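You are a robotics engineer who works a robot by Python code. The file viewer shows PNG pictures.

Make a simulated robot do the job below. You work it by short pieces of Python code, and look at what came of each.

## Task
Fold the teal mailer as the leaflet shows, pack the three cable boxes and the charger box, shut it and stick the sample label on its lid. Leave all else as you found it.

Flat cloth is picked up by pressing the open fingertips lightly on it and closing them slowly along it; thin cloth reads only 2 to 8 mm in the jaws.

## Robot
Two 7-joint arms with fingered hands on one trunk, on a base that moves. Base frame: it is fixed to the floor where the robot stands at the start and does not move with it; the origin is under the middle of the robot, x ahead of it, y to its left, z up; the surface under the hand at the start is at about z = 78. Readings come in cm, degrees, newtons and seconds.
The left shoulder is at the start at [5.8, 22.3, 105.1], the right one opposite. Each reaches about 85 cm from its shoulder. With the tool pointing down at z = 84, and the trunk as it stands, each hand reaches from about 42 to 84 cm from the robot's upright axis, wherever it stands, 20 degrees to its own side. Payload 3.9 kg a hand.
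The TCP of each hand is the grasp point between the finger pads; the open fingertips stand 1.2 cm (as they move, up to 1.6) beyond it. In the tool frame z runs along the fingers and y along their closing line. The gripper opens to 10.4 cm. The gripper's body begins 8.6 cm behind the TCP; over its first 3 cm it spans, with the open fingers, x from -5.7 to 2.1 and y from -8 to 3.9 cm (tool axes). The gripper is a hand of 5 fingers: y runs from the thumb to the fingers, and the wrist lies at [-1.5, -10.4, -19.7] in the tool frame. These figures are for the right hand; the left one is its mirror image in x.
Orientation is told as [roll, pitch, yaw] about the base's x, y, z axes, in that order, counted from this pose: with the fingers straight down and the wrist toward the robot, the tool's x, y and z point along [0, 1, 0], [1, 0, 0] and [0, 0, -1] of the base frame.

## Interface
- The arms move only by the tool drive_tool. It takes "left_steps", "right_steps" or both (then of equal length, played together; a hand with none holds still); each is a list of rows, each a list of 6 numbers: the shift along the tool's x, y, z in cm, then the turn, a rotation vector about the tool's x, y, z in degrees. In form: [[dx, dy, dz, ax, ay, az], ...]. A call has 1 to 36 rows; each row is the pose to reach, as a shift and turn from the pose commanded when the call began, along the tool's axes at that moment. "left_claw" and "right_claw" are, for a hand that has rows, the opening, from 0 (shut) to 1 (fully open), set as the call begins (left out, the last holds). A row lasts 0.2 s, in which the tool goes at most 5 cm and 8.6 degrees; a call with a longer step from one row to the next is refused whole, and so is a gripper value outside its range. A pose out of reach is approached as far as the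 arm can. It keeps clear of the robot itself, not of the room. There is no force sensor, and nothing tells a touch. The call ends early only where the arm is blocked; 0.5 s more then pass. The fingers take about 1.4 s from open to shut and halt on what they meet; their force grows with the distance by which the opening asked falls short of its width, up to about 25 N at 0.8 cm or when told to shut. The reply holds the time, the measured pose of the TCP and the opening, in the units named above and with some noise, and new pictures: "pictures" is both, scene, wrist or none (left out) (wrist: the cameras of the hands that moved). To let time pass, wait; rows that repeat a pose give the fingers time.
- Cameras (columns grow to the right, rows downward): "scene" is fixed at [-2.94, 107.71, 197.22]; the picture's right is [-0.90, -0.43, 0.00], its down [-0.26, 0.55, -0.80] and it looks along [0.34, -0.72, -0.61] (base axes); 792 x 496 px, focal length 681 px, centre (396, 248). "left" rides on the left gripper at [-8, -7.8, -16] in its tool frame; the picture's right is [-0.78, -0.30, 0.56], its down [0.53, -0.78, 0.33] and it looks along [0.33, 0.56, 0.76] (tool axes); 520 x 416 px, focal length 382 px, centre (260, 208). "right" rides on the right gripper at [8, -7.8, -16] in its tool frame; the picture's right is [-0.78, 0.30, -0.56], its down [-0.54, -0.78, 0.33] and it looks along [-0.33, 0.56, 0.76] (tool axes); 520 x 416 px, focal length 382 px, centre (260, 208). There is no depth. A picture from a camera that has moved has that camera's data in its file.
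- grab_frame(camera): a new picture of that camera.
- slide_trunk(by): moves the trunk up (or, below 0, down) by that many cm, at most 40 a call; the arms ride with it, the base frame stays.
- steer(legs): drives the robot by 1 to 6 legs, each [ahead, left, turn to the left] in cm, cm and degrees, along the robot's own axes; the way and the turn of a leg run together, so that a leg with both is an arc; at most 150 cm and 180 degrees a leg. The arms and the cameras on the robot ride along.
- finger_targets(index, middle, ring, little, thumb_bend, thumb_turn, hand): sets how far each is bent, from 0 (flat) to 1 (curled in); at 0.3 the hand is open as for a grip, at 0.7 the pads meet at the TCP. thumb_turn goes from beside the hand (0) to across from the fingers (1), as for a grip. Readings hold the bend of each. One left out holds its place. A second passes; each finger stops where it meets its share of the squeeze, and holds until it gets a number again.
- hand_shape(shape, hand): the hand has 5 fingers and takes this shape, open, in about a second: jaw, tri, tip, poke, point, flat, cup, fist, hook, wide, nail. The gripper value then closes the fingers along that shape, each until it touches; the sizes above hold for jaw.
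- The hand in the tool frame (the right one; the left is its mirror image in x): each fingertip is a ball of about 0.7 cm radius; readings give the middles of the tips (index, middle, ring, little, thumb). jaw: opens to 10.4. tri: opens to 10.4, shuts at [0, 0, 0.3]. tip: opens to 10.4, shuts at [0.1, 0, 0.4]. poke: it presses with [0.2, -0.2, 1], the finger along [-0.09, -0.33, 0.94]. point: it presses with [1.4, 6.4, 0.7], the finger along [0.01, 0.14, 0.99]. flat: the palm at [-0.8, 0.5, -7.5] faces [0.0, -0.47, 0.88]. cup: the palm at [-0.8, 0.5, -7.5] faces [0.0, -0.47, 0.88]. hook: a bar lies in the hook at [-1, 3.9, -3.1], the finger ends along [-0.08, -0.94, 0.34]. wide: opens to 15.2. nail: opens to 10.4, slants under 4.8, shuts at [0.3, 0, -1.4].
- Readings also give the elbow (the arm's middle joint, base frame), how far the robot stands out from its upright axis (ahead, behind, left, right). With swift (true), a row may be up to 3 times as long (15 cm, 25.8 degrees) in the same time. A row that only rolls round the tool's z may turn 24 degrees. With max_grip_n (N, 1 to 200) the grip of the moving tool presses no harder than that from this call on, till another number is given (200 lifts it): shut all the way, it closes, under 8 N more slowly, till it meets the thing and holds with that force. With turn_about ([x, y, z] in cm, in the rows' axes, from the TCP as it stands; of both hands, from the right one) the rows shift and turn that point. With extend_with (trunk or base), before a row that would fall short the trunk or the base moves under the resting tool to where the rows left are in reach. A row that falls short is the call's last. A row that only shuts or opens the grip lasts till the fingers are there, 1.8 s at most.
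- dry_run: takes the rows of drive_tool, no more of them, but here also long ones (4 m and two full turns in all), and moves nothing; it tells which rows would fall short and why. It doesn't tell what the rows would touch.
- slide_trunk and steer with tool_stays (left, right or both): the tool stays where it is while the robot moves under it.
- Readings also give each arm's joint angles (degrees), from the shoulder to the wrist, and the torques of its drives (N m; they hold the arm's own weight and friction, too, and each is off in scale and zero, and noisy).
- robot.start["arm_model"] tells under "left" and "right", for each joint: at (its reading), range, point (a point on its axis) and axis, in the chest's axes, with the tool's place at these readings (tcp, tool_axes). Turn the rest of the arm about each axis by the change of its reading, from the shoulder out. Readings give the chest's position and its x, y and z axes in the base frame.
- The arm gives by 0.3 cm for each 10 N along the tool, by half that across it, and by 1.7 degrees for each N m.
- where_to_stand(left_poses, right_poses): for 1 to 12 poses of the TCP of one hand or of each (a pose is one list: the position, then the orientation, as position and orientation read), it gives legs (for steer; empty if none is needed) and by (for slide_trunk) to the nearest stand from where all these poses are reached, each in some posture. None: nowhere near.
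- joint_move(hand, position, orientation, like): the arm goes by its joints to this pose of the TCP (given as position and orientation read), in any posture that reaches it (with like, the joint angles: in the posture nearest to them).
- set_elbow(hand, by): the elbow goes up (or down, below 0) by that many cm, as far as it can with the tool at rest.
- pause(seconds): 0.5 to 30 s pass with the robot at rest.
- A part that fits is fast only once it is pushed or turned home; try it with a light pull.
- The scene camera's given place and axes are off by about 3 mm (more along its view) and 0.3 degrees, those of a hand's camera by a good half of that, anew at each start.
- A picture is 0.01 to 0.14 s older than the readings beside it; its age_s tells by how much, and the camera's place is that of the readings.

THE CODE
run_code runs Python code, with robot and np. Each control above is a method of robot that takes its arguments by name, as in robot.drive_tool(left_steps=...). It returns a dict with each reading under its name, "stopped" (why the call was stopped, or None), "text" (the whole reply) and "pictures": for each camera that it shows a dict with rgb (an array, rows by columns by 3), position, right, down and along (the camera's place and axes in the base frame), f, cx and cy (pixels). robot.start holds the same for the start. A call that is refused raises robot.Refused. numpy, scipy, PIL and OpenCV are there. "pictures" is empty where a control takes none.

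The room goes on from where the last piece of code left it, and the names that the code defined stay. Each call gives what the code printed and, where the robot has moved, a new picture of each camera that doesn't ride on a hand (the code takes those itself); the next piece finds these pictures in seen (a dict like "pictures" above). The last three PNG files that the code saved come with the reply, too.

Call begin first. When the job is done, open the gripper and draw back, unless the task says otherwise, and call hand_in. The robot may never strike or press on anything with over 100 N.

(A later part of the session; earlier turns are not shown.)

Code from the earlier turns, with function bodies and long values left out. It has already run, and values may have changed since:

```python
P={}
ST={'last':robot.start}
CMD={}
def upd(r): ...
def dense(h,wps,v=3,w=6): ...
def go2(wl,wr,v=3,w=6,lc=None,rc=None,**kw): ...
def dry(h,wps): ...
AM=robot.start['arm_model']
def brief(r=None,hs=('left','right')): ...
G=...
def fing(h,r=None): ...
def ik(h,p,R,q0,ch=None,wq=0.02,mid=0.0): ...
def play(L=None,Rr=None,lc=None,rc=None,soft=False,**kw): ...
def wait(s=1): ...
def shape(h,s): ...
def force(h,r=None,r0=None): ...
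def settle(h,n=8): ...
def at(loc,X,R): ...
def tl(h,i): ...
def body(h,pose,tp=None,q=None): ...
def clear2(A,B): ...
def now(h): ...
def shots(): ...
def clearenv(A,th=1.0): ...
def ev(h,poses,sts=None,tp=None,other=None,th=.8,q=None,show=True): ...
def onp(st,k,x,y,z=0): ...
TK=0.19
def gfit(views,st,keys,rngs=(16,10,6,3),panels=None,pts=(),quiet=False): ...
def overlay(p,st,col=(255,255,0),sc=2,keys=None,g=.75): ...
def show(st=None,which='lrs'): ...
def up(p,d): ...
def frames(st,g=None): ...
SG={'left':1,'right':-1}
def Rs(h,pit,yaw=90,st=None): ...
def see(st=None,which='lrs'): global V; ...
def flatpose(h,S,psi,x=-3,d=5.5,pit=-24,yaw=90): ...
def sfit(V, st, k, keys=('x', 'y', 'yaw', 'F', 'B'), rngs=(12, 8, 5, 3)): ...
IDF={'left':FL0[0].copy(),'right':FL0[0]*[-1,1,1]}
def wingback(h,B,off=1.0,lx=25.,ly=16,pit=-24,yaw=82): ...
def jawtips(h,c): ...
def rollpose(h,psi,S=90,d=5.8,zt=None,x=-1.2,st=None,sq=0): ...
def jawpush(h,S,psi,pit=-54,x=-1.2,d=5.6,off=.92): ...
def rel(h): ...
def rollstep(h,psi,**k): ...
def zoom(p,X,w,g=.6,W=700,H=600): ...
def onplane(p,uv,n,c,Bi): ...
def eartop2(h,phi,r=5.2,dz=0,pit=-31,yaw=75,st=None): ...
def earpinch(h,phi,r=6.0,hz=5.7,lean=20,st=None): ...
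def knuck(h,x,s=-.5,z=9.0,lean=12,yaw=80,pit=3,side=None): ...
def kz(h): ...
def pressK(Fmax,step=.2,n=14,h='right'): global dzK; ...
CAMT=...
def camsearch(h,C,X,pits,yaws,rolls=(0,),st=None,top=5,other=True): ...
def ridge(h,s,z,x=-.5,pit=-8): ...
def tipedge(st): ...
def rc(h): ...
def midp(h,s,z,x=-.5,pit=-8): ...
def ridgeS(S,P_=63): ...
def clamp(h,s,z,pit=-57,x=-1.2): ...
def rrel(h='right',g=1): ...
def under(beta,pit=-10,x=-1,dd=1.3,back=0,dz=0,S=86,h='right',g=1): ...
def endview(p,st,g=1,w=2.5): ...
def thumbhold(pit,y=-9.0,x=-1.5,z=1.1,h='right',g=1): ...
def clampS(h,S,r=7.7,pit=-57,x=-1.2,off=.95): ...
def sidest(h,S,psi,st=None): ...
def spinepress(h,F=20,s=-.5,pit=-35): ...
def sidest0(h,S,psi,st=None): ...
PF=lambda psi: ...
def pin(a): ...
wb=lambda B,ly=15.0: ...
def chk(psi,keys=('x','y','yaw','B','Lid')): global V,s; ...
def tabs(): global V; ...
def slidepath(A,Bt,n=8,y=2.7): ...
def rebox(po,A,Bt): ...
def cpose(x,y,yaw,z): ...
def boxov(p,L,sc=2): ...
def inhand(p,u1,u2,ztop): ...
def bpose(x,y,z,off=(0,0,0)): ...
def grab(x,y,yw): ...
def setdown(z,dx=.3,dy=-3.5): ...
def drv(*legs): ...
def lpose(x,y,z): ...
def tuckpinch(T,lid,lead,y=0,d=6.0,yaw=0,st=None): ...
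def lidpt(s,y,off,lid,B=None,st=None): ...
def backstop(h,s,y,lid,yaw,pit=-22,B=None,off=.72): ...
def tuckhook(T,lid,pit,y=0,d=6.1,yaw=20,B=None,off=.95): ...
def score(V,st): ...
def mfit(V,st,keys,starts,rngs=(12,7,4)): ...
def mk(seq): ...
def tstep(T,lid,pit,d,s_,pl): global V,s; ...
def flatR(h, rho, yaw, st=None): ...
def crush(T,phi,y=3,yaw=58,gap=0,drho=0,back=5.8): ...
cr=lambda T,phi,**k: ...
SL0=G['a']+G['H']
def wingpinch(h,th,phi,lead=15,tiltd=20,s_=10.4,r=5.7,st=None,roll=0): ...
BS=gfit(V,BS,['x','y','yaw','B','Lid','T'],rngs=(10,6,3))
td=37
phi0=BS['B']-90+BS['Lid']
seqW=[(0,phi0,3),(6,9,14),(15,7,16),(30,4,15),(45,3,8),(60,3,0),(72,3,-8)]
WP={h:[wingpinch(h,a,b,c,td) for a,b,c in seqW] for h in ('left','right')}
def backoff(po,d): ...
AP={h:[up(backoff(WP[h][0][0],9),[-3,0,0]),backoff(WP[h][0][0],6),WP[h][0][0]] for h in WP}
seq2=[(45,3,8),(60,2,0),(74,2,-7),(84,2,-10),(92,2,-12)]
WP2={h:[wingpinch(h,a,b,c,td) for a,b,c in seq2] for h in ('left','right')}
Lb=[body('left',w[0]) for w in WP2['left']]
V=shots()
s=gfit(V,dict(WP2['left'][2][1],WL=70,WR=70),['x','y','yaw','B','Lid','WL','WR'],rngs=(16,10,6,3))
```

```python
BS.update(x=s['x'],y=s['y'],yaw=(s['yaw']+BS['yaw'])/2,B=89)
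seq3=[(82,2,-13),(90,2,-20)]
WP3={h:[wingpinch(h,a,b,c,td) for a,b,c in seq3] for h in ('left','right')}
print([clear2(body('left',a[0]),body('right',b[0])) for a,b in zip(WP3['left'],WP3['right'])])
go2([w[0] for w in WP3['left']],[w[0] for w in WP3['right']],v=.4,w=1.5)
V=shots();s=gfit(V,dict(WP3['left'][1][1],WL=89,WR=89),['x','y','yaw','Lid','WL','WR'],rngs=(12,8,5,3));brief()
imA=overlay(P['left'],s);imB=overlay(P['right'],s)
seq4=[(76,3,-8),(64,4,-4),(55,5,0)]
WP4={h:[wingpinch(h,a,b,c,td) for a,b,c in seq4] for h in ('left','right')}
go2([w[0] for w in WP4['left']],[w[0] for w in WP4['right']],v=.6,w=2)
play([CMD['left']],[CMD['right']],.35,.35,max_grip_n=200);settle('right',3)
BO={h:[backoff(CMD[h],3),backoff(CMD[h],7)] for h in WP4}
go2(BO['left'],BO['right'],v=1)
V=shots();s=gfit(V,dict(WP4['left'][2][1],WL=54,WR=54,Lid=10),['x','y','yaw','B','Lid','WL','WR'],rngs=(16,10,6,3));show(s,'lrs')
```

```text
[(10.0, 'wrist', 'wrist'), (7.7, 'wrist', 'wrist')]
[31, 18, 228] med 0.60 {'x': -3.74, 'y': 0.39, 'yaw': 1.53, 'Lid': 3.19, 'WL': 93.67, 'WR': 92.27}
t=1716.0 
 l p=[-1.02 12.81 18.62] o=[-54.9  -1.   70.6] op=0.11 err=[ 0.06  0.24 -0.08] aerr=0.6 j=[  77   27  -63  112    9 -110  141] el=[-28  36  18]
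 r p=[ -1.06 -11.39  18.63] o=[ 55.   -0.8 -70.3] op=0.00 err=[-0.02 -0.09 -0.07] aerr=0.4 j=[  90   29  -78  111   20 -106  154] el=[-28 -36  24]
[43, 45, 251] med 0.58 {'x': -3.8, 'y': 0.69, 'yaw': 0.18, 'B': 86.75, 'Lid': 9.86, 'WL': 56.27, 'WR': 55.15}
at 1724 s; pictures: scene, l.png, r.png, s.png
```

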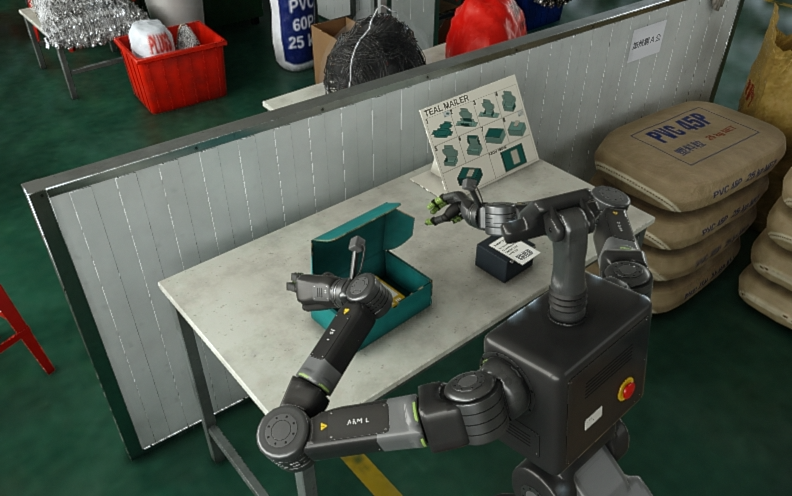

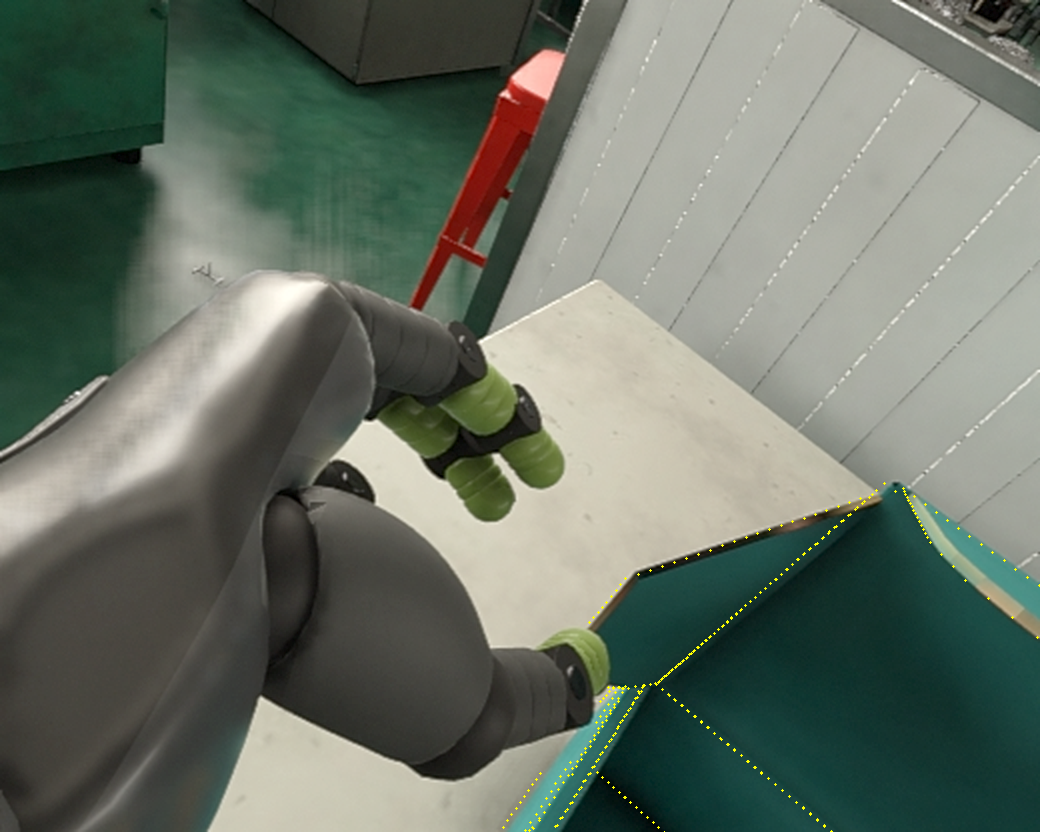

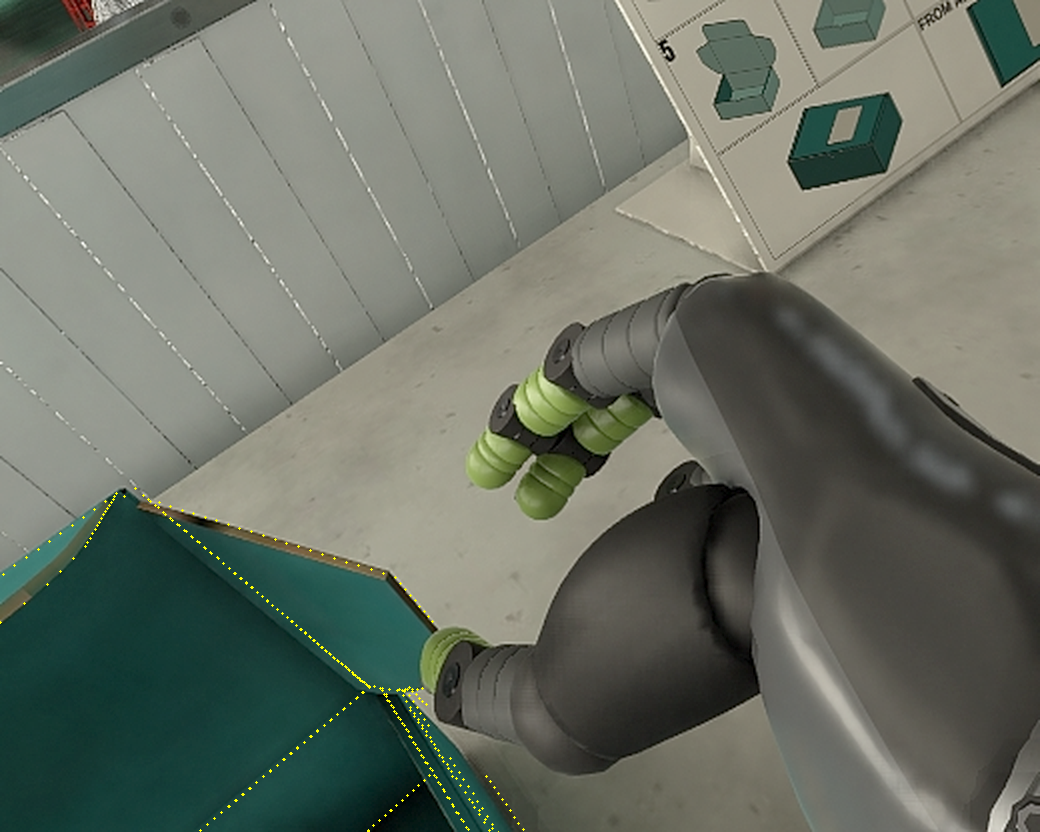

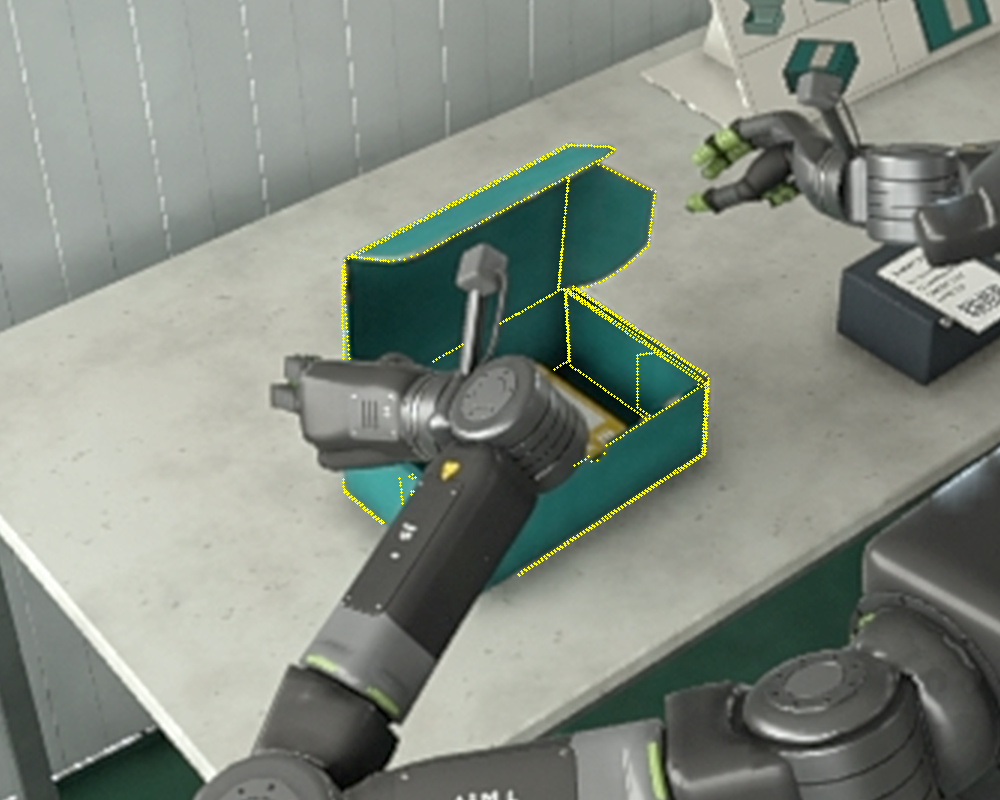

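```python
BS=dict(s)
import inspect
print(SG, TK, CAMT)
V=shots(); show(BS,'lrs'); brief()
```

```text
{'left': 1, 'right': -1} 0.19 {'right': (array([  8. ,  -7.8, -16. ]), array([-0.33,  0.56,  0.76])), 'left': (array([ -8. ,  -7.8, -16. ]), array([0.33, 0.56, 0.76]))}
t=1724.4 
 l p=[-5.54 18.96 22.26] o=[-56.9  -2.9  55.1] op=3.70 err=[-0.09 -0.11  0.01] aerr=0.2 j=[ 75  50 -55 129  22 -93 133] el=[-35  46  20]
 r p=[ -5.46 -17.72  22.08] o=[ 57.1  -2.9 -55.1] op=3.70 err=[-0.08  0.1  -0.17] aerr=0.1 j=[ 91  52 -74 128  27 -87 143] el=[-36 -47  25]
at 1724 s; pictures: l.png, r.png, s.png
```

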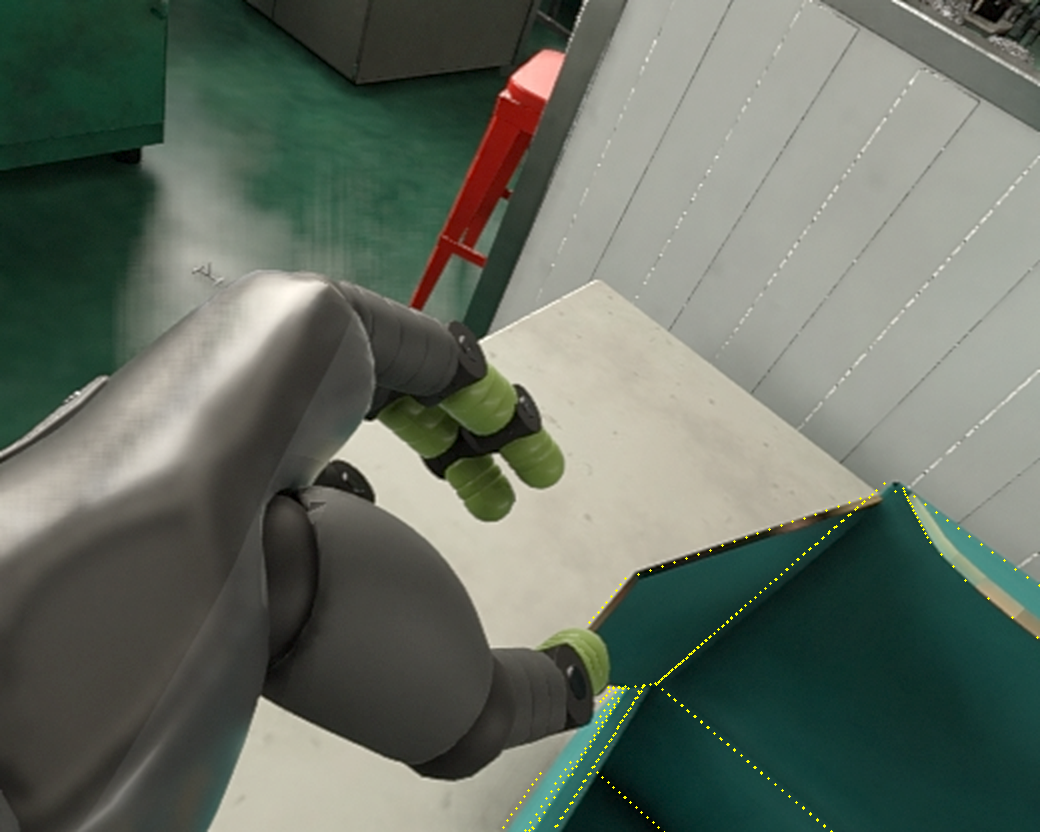

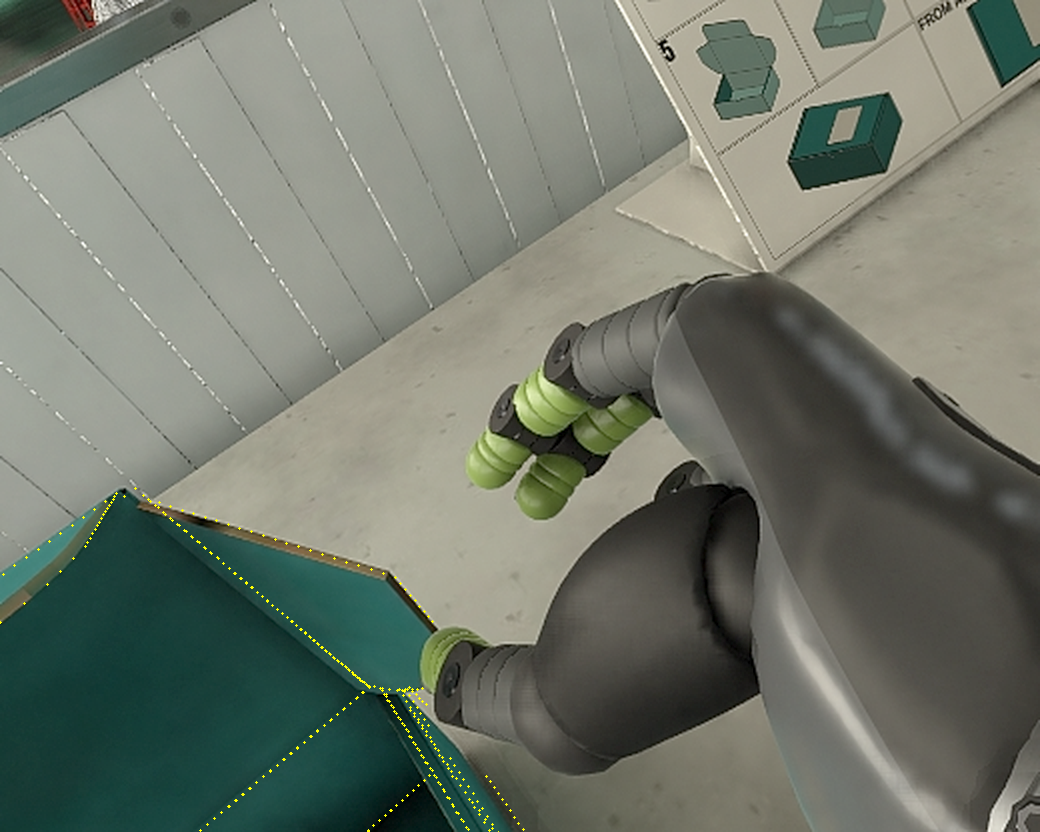

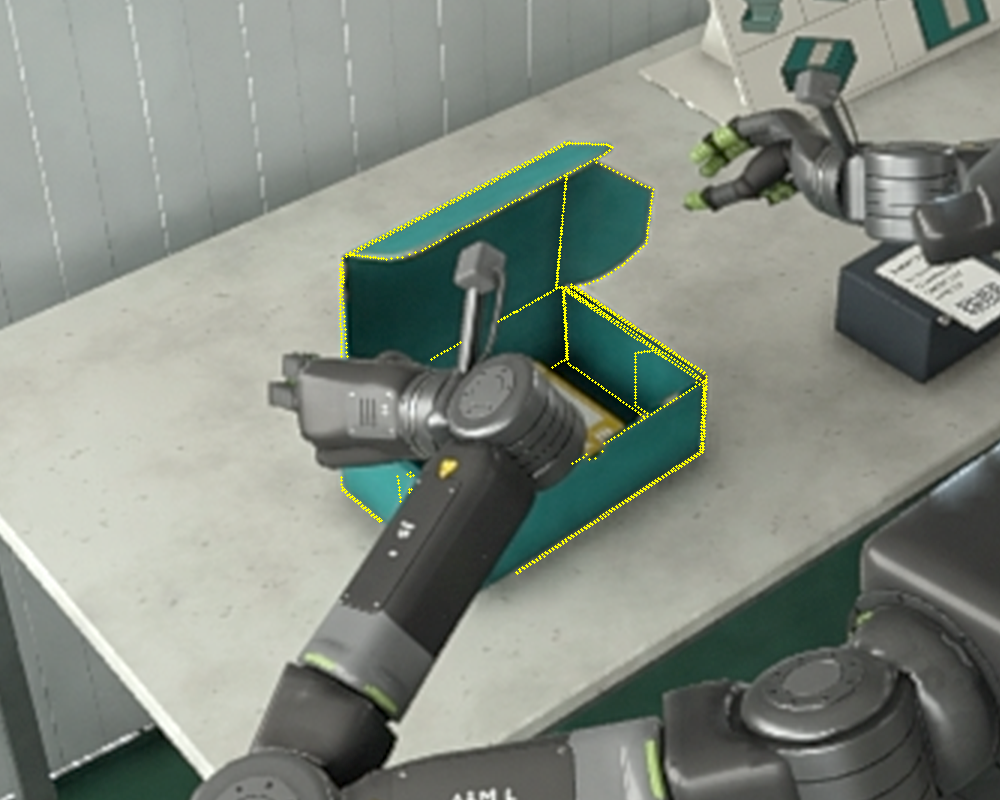

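```python
fing('left');fing('right')
print(IDF)
def wingpush(h,th,phi,pit=-48,yaw=80,s_=12.5,r=4.0,tip=None,st=None,off=.95):
    g=SG[h];k='WL' if h=='left' else 'WR'
    st=dict(st or BS,WL=th,WR=th);st['Lid']=phi-(st['B']-90)
    X=onp(st,k,SL0+s_,g*(G['lidb']+r),-off)
    return at(tl(h,0) if tip is None else tip,X,Rs(h,pit,yaw,st)),st
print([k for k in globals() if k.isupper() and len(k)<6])
for h in ['right']:
    for pit,yaw in [(-48,80),(-55,70),(-60,60)]:
        tip=np.array([.2*-SG[h],-.2,.3])
        PP=[wingpush(h,th,ph,pit,yaw,tip=tip) for th,ph in [(56,7),(75,7),(97,10),(97,30),(97,55)]]
        print(h,pit,yaw,[np.round(p[0][0],1) for p in PP])
        q0=ik(h,*PP[0][0],[30,40,-20,100,0,-30,0],mid=.03)[0]
        ev(h,[p[0] for p in PP],None,q=q0)
```

```text
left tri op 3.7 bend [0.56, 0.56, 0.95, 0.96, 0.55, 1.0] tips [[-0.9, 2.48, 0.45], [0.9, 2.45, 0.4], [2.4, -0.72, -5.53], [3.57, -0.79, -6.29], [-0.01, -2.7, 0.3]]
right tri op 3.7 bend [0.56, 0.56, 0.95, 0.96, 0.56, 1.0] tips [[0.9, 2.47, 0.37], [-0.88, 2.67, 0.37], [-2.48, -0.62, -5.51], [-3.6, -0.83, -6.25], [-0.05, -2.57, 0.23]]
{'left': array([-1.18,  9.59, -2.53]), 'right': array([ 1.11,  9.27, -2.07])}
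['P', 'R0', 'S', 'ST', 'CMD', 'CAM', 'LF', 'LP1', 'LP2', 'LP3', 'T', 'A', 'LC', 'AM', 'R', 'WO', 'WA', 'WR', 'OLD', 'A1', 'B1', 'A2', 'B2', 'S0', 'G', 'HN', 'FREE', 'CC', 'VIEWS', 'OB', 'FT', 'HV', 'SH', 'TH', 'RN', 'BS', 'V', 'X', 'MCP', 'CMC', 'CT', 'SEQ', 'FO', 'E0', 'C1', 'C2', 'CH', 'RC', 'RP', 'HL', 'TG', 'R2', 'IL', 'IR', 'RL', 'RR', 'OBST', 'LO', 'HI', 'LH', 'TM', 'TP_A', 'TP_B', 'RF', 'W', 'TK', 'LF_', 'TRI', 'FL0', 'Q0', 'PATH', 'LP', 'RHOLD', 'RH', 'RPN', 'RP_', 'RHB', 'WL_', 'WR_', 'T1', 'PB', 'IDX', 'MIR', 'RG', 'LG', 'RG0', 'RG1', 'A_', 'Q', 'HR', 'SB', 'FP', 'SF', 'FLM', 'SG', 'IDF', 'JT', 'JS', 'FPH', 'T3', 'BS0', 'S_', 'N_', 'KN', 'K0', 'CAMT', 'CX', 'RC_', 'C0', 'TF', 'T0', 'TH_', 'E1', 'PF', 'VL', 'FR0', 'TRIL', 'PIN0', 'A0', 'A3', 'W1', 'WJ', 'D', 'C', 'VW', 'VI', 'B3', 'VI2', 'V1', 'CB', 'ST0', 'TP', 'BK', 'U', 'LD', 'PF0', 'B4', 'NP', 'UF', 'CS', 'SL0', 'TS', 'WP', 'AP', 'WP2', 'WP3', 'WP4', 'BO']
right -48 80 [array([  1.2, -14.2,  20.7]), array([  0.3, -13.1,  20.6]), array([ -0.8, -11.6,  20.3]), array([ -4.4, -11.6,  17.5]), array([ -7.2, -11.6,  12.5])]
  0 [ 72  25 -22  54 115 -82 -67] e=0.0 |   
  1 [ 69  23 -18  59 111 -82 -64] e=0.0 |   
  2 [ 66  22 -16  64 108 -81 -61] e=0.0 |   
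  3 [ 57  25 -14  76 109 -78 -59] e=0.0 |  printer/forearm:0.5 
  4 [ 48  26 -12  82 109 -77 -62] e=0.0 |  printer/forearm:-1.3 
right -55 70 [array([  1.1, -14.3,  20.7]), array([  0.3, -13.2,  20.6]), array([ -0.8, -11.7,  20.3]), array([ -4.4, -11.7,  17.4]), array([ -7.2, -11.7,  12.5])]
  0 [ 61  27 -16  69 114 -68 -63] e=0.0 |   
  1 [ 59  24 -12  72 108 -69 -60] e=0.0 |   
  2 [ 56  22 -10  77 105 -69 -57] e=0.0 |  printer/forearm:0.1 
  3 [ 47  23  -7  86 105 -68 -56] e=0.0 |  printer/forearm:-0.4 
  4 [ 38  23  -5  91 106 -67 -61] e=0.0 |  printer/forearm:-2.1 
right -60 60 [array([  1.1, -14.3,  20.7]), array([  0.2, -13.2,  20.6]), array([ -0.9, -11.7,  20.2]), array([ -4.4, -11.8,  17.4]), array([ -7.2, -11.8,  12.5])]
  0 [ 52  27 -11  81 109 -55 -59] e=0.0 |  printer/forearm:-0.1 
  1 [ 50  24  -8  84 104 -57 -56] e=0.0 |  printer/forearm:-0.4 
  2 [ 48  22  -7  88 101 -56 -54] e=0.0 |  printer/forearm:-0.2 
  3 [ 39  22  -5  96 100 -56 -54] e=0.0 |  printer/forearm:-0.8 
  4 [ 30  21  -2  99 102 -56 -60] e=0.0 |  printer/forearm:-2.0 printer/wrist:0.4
at 1724 s; pictures: none, as the robot has not moved
```

```python
PT={}
for h in ['left','right']:
    g=SG[h];p0,Ra=CMD[h]
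    wps=[(p0+[-3,g*4,3],Ra),(np.array([-6,g*24,27]),Rs(h,-30,0)),(np.array([-2,g*23,25]),Rs(h,-42,75))]
    PT[h]=wps
    d=dense(h,wps,3,12)
    print(h,len(d));ev(h,d,BS,th=2)
```

```text
left 15
  0 [ 70  51 -45 132  25 -95 128] e=0.0 |   
  1 [ 68  54 -39 134  28 -95 125] e=0.0 |   
  2 [ 70  55 -40 132  30 -93 114] e=0.0 |   
  3 [ 74  57 -43 131  32 -89 103] e=0.0 |   
  4 [ 78  58 -47 129  35 -86  92] e=0.0 |   
  5 [ 83  59 -51 127  37 -84  81] e=0.0 |   
  6 [ 87  59 -54 125  39 -81  70] e=0.0 |   
  7 [ 90  59 -57 123  42 -80  58] e=0.0 |   
  8 [ 86  63 -54 121  49 -64  49] e=0.0 |   
  9 [ 82  66 -52 116  60 -51  35] e=0.0 |   
  10 [ 79  67 -50 110  78 -42  14] e=0.0 |   
  11 [ 73  64 -43 102  98 -43 -12] e=0.0 |   
  12 [ 67  56 -31  92 109 -54 -31] e=0.0 |   
  13 [ 67  46 -23  80 112 -69 -44] e=0.0 |   
  14 [ 71  38 -19  67 114 -84 -55] e=0.0 |   
right 15
  0 [ 82  55 -60 130  28 -89 136] e=0.0 |   
  1 [ 77  57 -50 133  31 -90 131] e=0.0 |   
  2 [ 77  58 -49 131  32 -88 118] e=0.0 |   
  3 [ 78  58 -49 129  34 -85 105] e=0.0 |   
  4 [ 81  59 -51 127  36 -83  93] e=0.0 |   
  5 [ 84  59 -53 126  38 -80  81] e=0.0 |   
  6 [ 87  59 -55 124  41 -78  69] e=0.0 |   
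  7 [ 90  59 -57 122  43 -76  57] e=0.0 |   
  8 [ 86  64 -54 119  51 -62  46] e=0.0 |   
  9 [ 82  66 -52 114  63 -49  31] e=0.0 |   
  10 [ 79  66 -49 107  82 -41   8] e=0.0 |   
  11 [ 72  62 -41  99 101 -45 -17] e=0.0 |   
  12 [ 68  53 -29  89 109 -58 -34] e=0.0 |   
  13 [ 68  44 -22  77 112 -72 -46] e=0.0 |   
  14 [ 73  36 -19  62 113 -86 -57] e=0.0 |
at 1724 s; pictures: none, as the robot has not moved
```

```python
go2(PT['left'],PT['right'],v=2,w=5);brief()
shape('left','poke');shape('right','poke');settle('left');settle('right');fing('left');fing('right')
V=shots();s=gfit(V,BS,['x','y','yaw','B','Lid','WL','WR','T']);show(s,'lrs')
```

```text
t=1731.7 
 l p=[-2.04 22.95 25.04] o=[ -0.  -41.8 -74.7] op=3.70 err=[-0.04 -0.05  0.04] aerr=0.2 j=[ 80  49 -44  68 134 -72 -62] el=[-35  46  22]
 r p=[ -1.98 -22.94  25.  ] o=[  0.  -42.1  75.1] op=3.70 err=[0.02 0.06 0.  ] aerr=0.1 j=[ 88  50 -58  63 145 -72 -68] el=[-35 -46  25]
left poke op 0.01 bend [0.72, 0.93, 0.95, 0.96, 1.0, 1.0] tips [[-0.3, -0.25, 0.18], [0.88, -0.32, -4.73], [2.47, -0.7, -5.45], [3.72, -0.81, -6.23], [-0.59, -0.31, -4.1]]
right poke op 0.0 bend [0.71, 0.93, 0.95, 0.96, 1.0, 1.0] tips [[0.12, -0.02, 0.34], [-0.78, -0.41, -4.69], [-2.52, -0.7, -5.47], [-3.72, -0.98, -6.08], [0.62, -0.28, -4.04]]
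[229, 211, 401] med 0.57 {'x': -3.87, 'y': 0.76, 'yaw': -0.06, 'B': 84.93, 'Lid': 12.66, 'WL': 55.61, 'WR': 54.67, 'T': 58.26}
at 1737 s; pictures: scene, l.png, r.png, s.png
```

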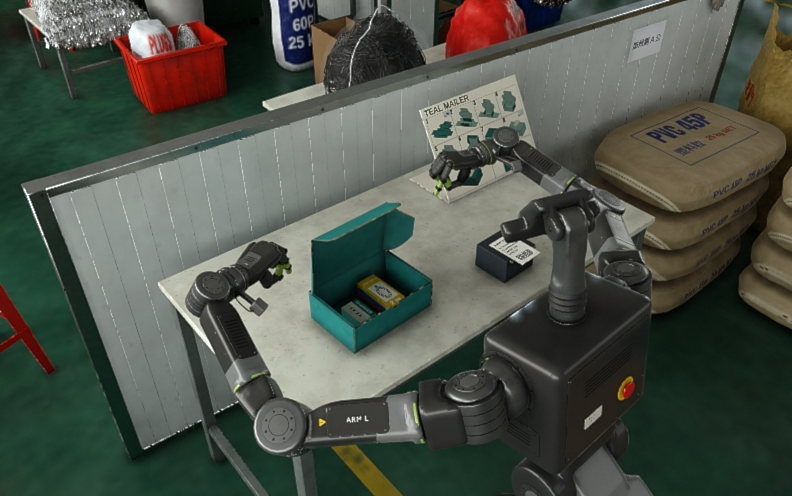

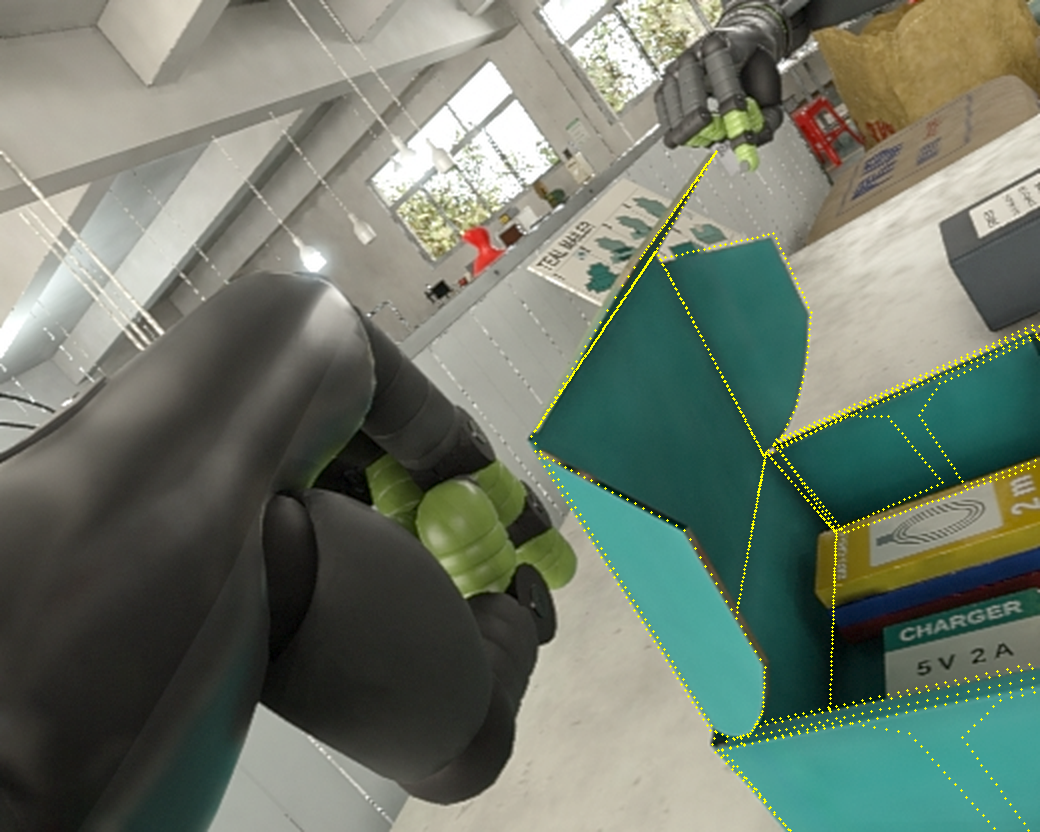

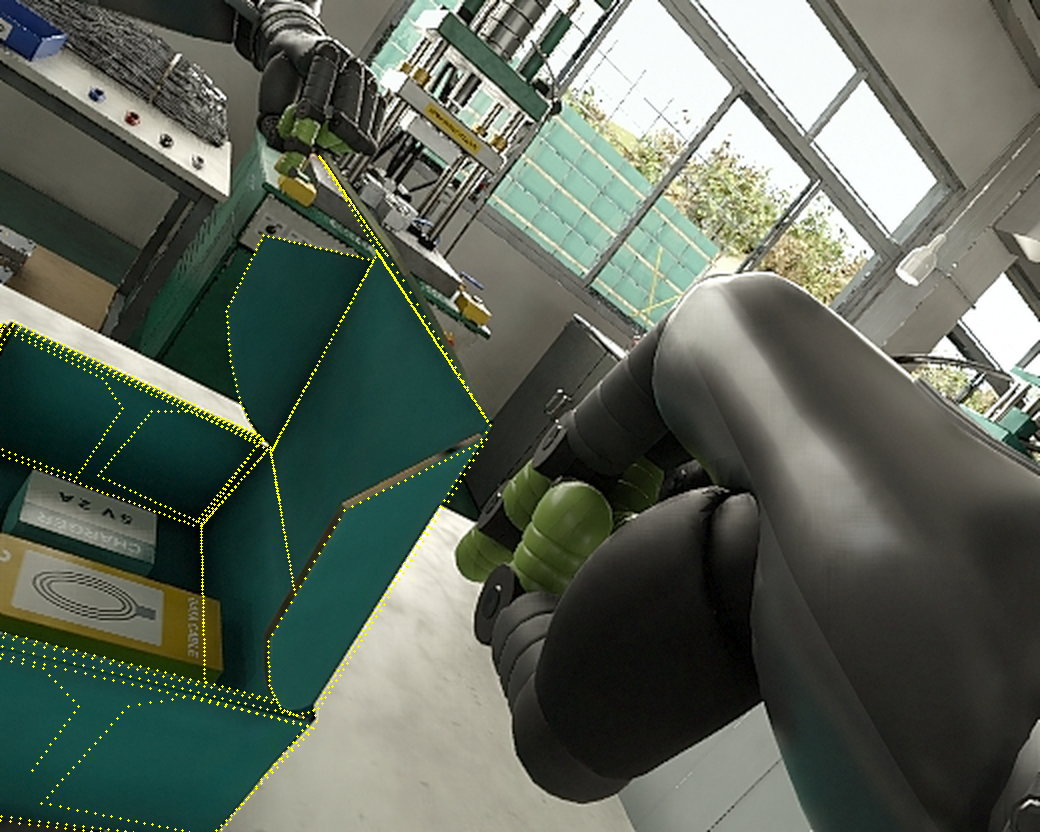

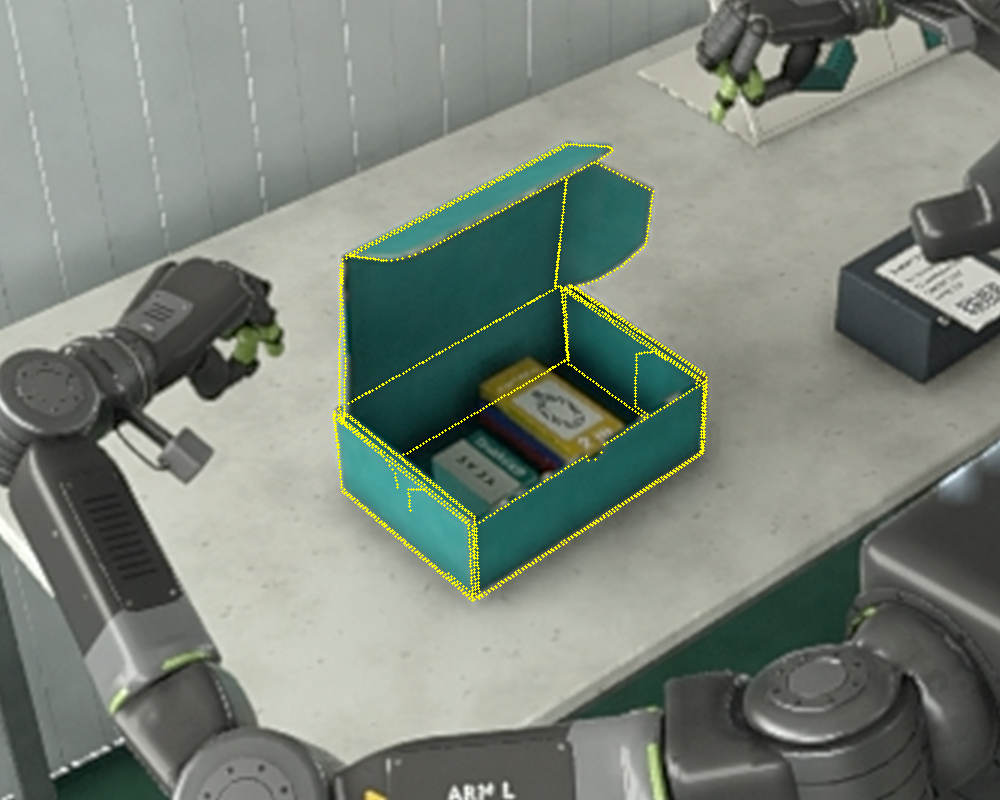

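```python
BS=dict(s)
seq=[(30,7.5),(45,7.5),(56,7.5),(66,7),(76,6.5),(86,6),(97,6),(98,15),(98,25),(98,35),(97,45),(96,55)]
for h in ['left','right']:
    PP=[wingpush(h,th,ph,-48,75) for th,ph in seq]
    print(h,[np.round(p[0][0],1) for p in PP])
    sts=[dict(p[1],WL=max(p[1]['WL'],55.5),WR=max(p[1]['WR'],55)) for p in PP]
    ev(h,[p[0] for p in PP],sts,th=1.2)
```

```text
left [array([ 2.9, 16.5, 20.8]), array([ 1.9, 16.1, 20.7]), array([ 1.3, 15.6, 20.6]), array([ 0.9, 15. , 20.6]), array([ 0.7, 14.4, 20.6]), array([ 0.5, 13.8, 20.6]), array([ 0.3, 13. , 20.6]), array([-1.5, 12.9, 19.6]), array([-3.3, 12.9, 18.2]), array([-4.8, 12.9, 16.5]), array([-6. , 13. , 14.6]), array([-6.9, 13.1, 12.4])]
  0 [ 72  31 -28  57 120 -74 -66] e=0.0 |   
  1 [ 68  28 -20  62 112 -76 -62] e=0.0 | WL/indextip:1.0-  
  2 [ 66  27 -16  65 109 -77 -60] e=0.0 | WL/index:0.7- WL/indextip:0.2-  
  3 [ 65  26 -14  66 106 -78 -59] e=0.0 | WL/index:0.8- WL/indextip:0.2-  
  4 [ 64  25 -13  68 105 -77 -58] e=0.0 | WL/index:0.8- WL/indextip:0.2-  
  5 [ 64  24 -13  69 104 -77 -57] e=0.0 | WL/index:0.8- WL/indextip:0.2-  
  6 [ 63  24 -13  70 104 -76 -56] e=0.0 | T/middle:0.8+ WL/index:0.9- WL/indextip:0.2-  
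  7 [ 59  25 -12  76 104 -75 -55] e=0.0 | T/middle:0.7- WL/index:0.8- WL/indextip:0.3-  
  8 [ 55  26 -12  81 105 -74 -54] e=0.0 | Lid/middle:0.6+ T/middle:0.7- WL/middle:0.9- WL/index:0.8- WL/indextip:0.3-  
  9 [ 51  27 -11  85 105 -72 -54] e=0.0 | Lid/middle:0.2+ T/middle:0.7+ WL/middle:0.3- WL/index:0.7- WL/indextip:0.3-  
  10 [ 47  28 -10  88 105 -72 -56] e=0.0 | Lid/middle:0.4- T/middle:1.1+ WL/middle:0.4- WL/index:0.7- WL/indextip:0.2-  
  11 [ 43  28  -9  89 106 -71 -58] e=0.0 | Lid/middle:0.8- WL/middle:0.8- WL/index:0.7- WL/indextip:0.3-  
right [array([  2.6, -15.2,  20.8]), array([  1.7, -14.8,  20.7]), array([  1. , -14.3,  20.6]), array([  0.7, -13.8,  20.6]), array([  0.4, -13.1,  20.6]), array([  0.2, -12.5,  20.6]), array([  0.1, -11.7,  20.6]), array([ -1.7, -11.6,  19.6]), array([ -3.6, -11.6,  18.1]), array([ -5.1, -11.6,  16.4]), array([ -6.3, -11.7,  14.5]), array([ -7.1, -11.8,  12.4])]
  0 [ 75  32 -35  56 126 -72 -68] e=0.0 |   
  1 [ 70  28 -24  61 116 -75 -64] e=0.0 | WR/indextip:0.9-  
  2 [ 67  26 -18  63 110 -77 -61] e=0.0 | WR/index:0.7- WR/indextip:0.2-  
  3 [ 66  25 -15  65 107 -77 -60] e=0.0 | WR/index:0.8- WR/indextip:0.2-  
  4 [ 65  24 -14  67 106 -77 -59] e=0.0 | WR/index:0.8- WR/indextip:0.2-  
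  5 [ 64  23 -14  68 105 -77 -58] e=0.0 | WR/index:0.9- WR/indextip:0.3-  
  6 [ 64  22 -14  69 104 -76 -57] e=0.0 | T/middle:1.1+ WR/index:0.9- WR/indextip:0.3-  
  7 [ 60  24 -13  75 105 -75 -55] e=0.0 | T/middle:1.0+ WR/index:0.9- WR/indextip:0.2- printer/forearm:0.9 
  8 [ 56  25 -13  80 105 -74 -55] e=0.0 | Lid/middle:1.0+ T/middle:1.0+ WR/index:0.8- WR/indextip:0.3- printer/forearm:0.4 
  9 [ 51  26 -12  84 105 -73 -55] e=0.0 | Lid/middle:0.5+ T/middle:1.0+ WR/middle:0.7- WR/index:0.8- WR/indextip:0.3- printer/forearm:-0.1 
  10 [ 47  27 -11  87 106 -72 -56] e=0.0 | Lid/middle:0.6- T/middle:1.2+ WR/middle:0.6- WR/index:0.8- WR/indextip:0.3- printer/forearm:-0.3 
  11 [ 44  27 -11  88 106 -72 -58] e=0.0 | Lid/middle:0.8- WR/middle:0.8- WR/index:0.8- WR/indextip:0.2- printer/forearm:-1.7
at 1737 s; pictures: none, as the robot has not moved
```

```python
PIT,YAW=-54,75
def wp2(seq,st=None,**k): return [wingpush('left',a,b,PIT,YAW,st=st,**k)[0] for a,b in seq],[wingpush('right',a,b,PIT,YAW,st=st,**k)[0] for a,b in seq]
L_,R_=wp2([(56,7.5)],off=3.5);go2(L_,R_,v=1.5,w=4)
L_,R_=wp2([(56,7.5)],off=1.4);r0w=go2(L_,R_,v=.6,w=4);brief();fing('left');fing('right')
print(clearenv(now('right'),4))
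V=shots();s=gfit(V,BS,['x','y','yaw','B','Lid','WL','WR','T']);show(s,'lr')
```

```text
t=1740.6 
 l p=[ 1.52 16.01 20.66] o=[ -0.1 -53.7 -74.8] op=0.01 err=[-0.04  0.03 -0.01] aerr=0.4 j=[ 72  38 -41  63 139 -64 -73] el=[-32  42  17]
 r p=[  1.11 -14.51  20.5 ] o=[  0.1 -54.   74.9] op=0.00 err=[-0.18  0.17 -0.08] aerr=0.1 j=[ 72  36 -41  63 138 -64 -73] el=[-33 -40  17]
left poke op 0.01 bend [0.72, 0.93, 0.95, 0.96, 1.0, 1.0] tips [[-0.3, -0.25, 0.18], [0.88, -0.32, -4.73], [2.47, -0.7, -5.45], [3.72, -0.81, -6.23], [-0.59, -0.31, -4.1]]
right poke op 0.0 bend [0.71, 0.93, 0.95, 0.96, 1.0, 1.0] tips [[0.12, -0.02, 0.34], [-0.78, -0.41, -4.69], [-2.52, -0.7, -5.47], [-3.72, -0.98, -6.08], [0.62, -0.28, -4.04]]

[161, 154, 401] med 0.54 {'x': -3.88, 'y': 0.61, 'yaw': 0.24, 'B': 86.28, 'Lid': 10.81, 'WL': 53.91, 'WR': 55.53, 'T': 58.54}
at 1741 s; pictures: scene, l.png, r.png
```

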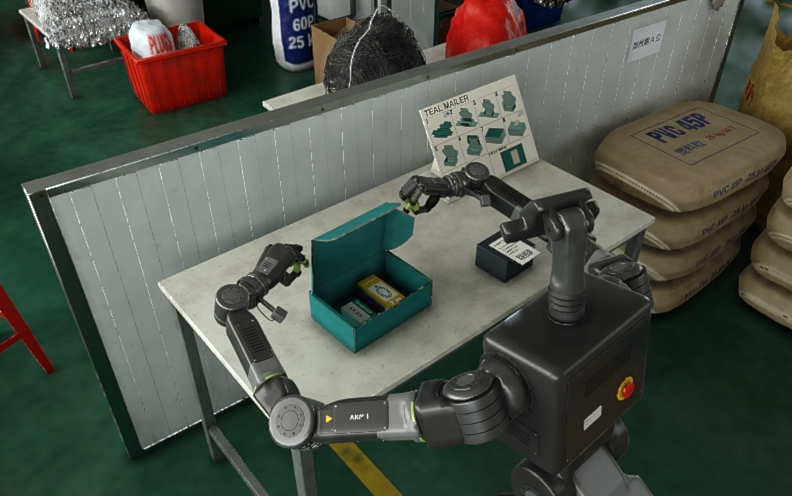

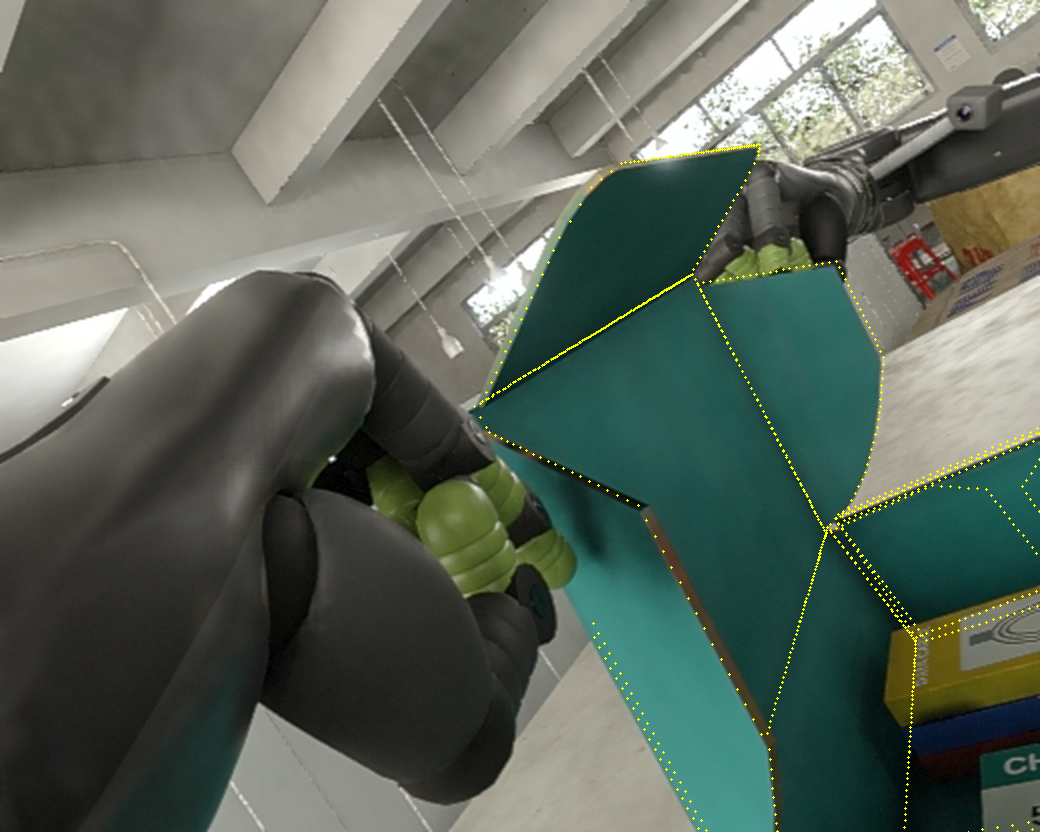

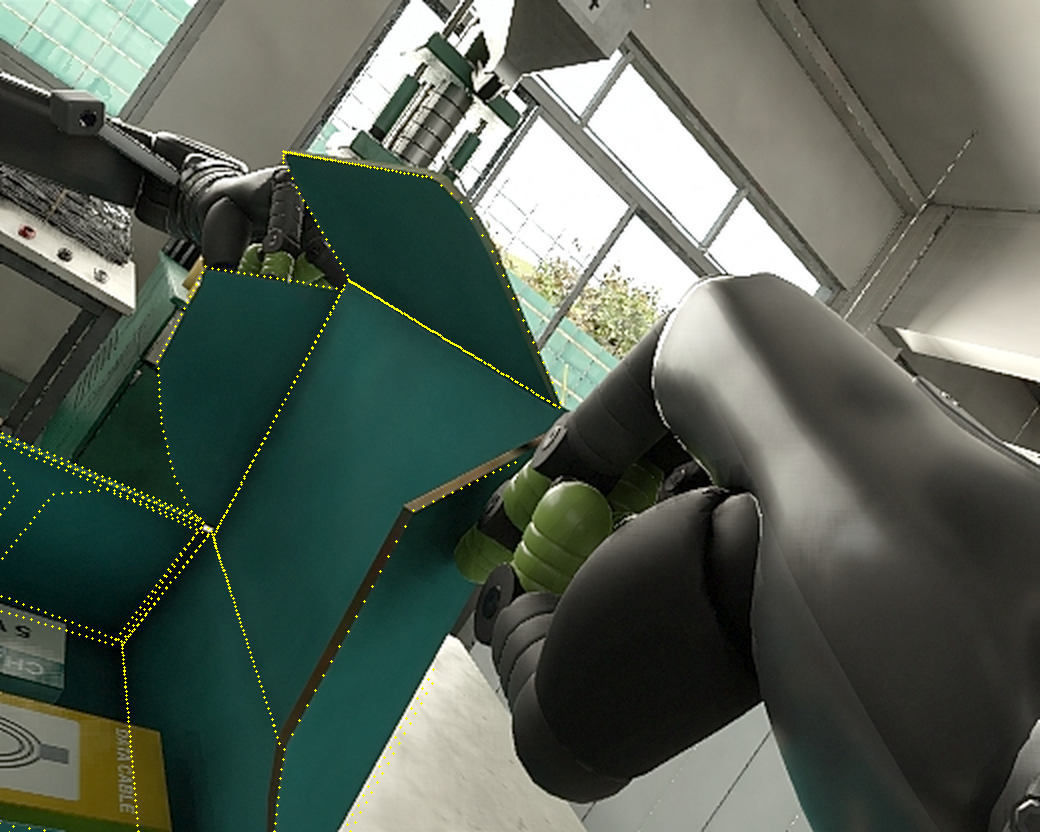

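```python
print(AM['right']['range'])
upd(robot.set_elbow(hand='right',by=4));upd(robot.set_elbow(hand='left',by=3));brief()
BS=dict(s,WL=55,WR=55.3,y=.68,yaw=.15)
r0w=ST['last']
L_,R_=wp2([(55,7.1),(62,7),(70,6.8),(78,6.5),(86,6.2),(92,6),(98,6)]);r=go2(L_,R_,v=.35,w=4);brief();fing('left');fing('right')
print(force('left',None,r0w),force('right',None,r0w))
V=shots();s=mfit(V,BS,['x','y','yaw','B','Lid','WL','WR','T'],[dict(WL=a,WR=a,Lid=b) for a in (85,95) for b in (8,14)]);show(s,'lrs')
```

```text
[[-66.0, 170.0], [-23.0, 147.0], [-147.0, 147.0], [2.0, 144.0], [-164.0, 164.0], [-115.0, 115.0], [-172.0, 172.0]]
t=1742.5 
 l p=[ 1.51 16.01 20.69] o=[ -0.  -53.7 -74.8] op=0.01 err=[-0.05  0.03  0.02] aerr=0.4 j=[ 77  42 -55  63 152 -61 -79] el=[-32  43  20]
 r p=[  1.12 -14.52  20.47] o=[  0.1 -54.   74.9] op=0.00 err=[-0.16  0.16 -0.11] aerr=0.1 j=[ 80  42 -61  63 157 -60 -82] el=[-33 -43  21]
t=1745.7 
 l p=[ 0.14 12.98 20.61] o=[  0.1 -53.8 -74.8] op=0.01 err=[ 0.06  0.08 -0.02] aerr=0.2 j=[ 71  40 -45  71 141 -57 -72] el=[-33  43  17]
 r p=[ -0.07 -11.79  20.61] o=[  0.1 -53.9  75. ] op=0.00 err=[ 0.03 -0.06  0.07] aerr=0.1 j=[ 70  38 -44  70 139 -58 -72] el=[-33 -41  16]
left poke op 0.01 bend [0.71, 0.93, 0.95, 0.96, 1.0, 1.0] tips [[-0.33, -0.1, 0.21], [0.88, -0.32, -4.73], [2.47, -0.7, -5.45], [3.72, -0.81, -6.23], [-0.62, -0.47, -4.13]]
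right poke op 0.0 bend [0.71, 0.93, 0.95, 0.96, 1.0, 1.0] tips [[0.26, -0.14, 0.26], [-0.78, -0.41, -4.69], [-2.52, -0.7, -5.47], [-3.72, -0.98, -6.08], [0.62, -0.28, -4.04]]
[0.41 5.31 0.83] [-0.93 -5.06 -0.33]
486 {'x': -4.14, 'y': 0.34, 'yaw': -0.48, 'B': 85.68, 'Lid': 16.52, 'WL': 102.66, 'WR': 105.07, 'T': 56.56}
478 {'x': -4.07, 'y': 0.25, 'yaw': 0.14, 'B': 88.3, 'Lid': 13.07, 'WL': 75.63, 'WR': 105.51, 'T': 58.23}
at 1746 s; pictures: scene, l.png, r.png, s.png
```

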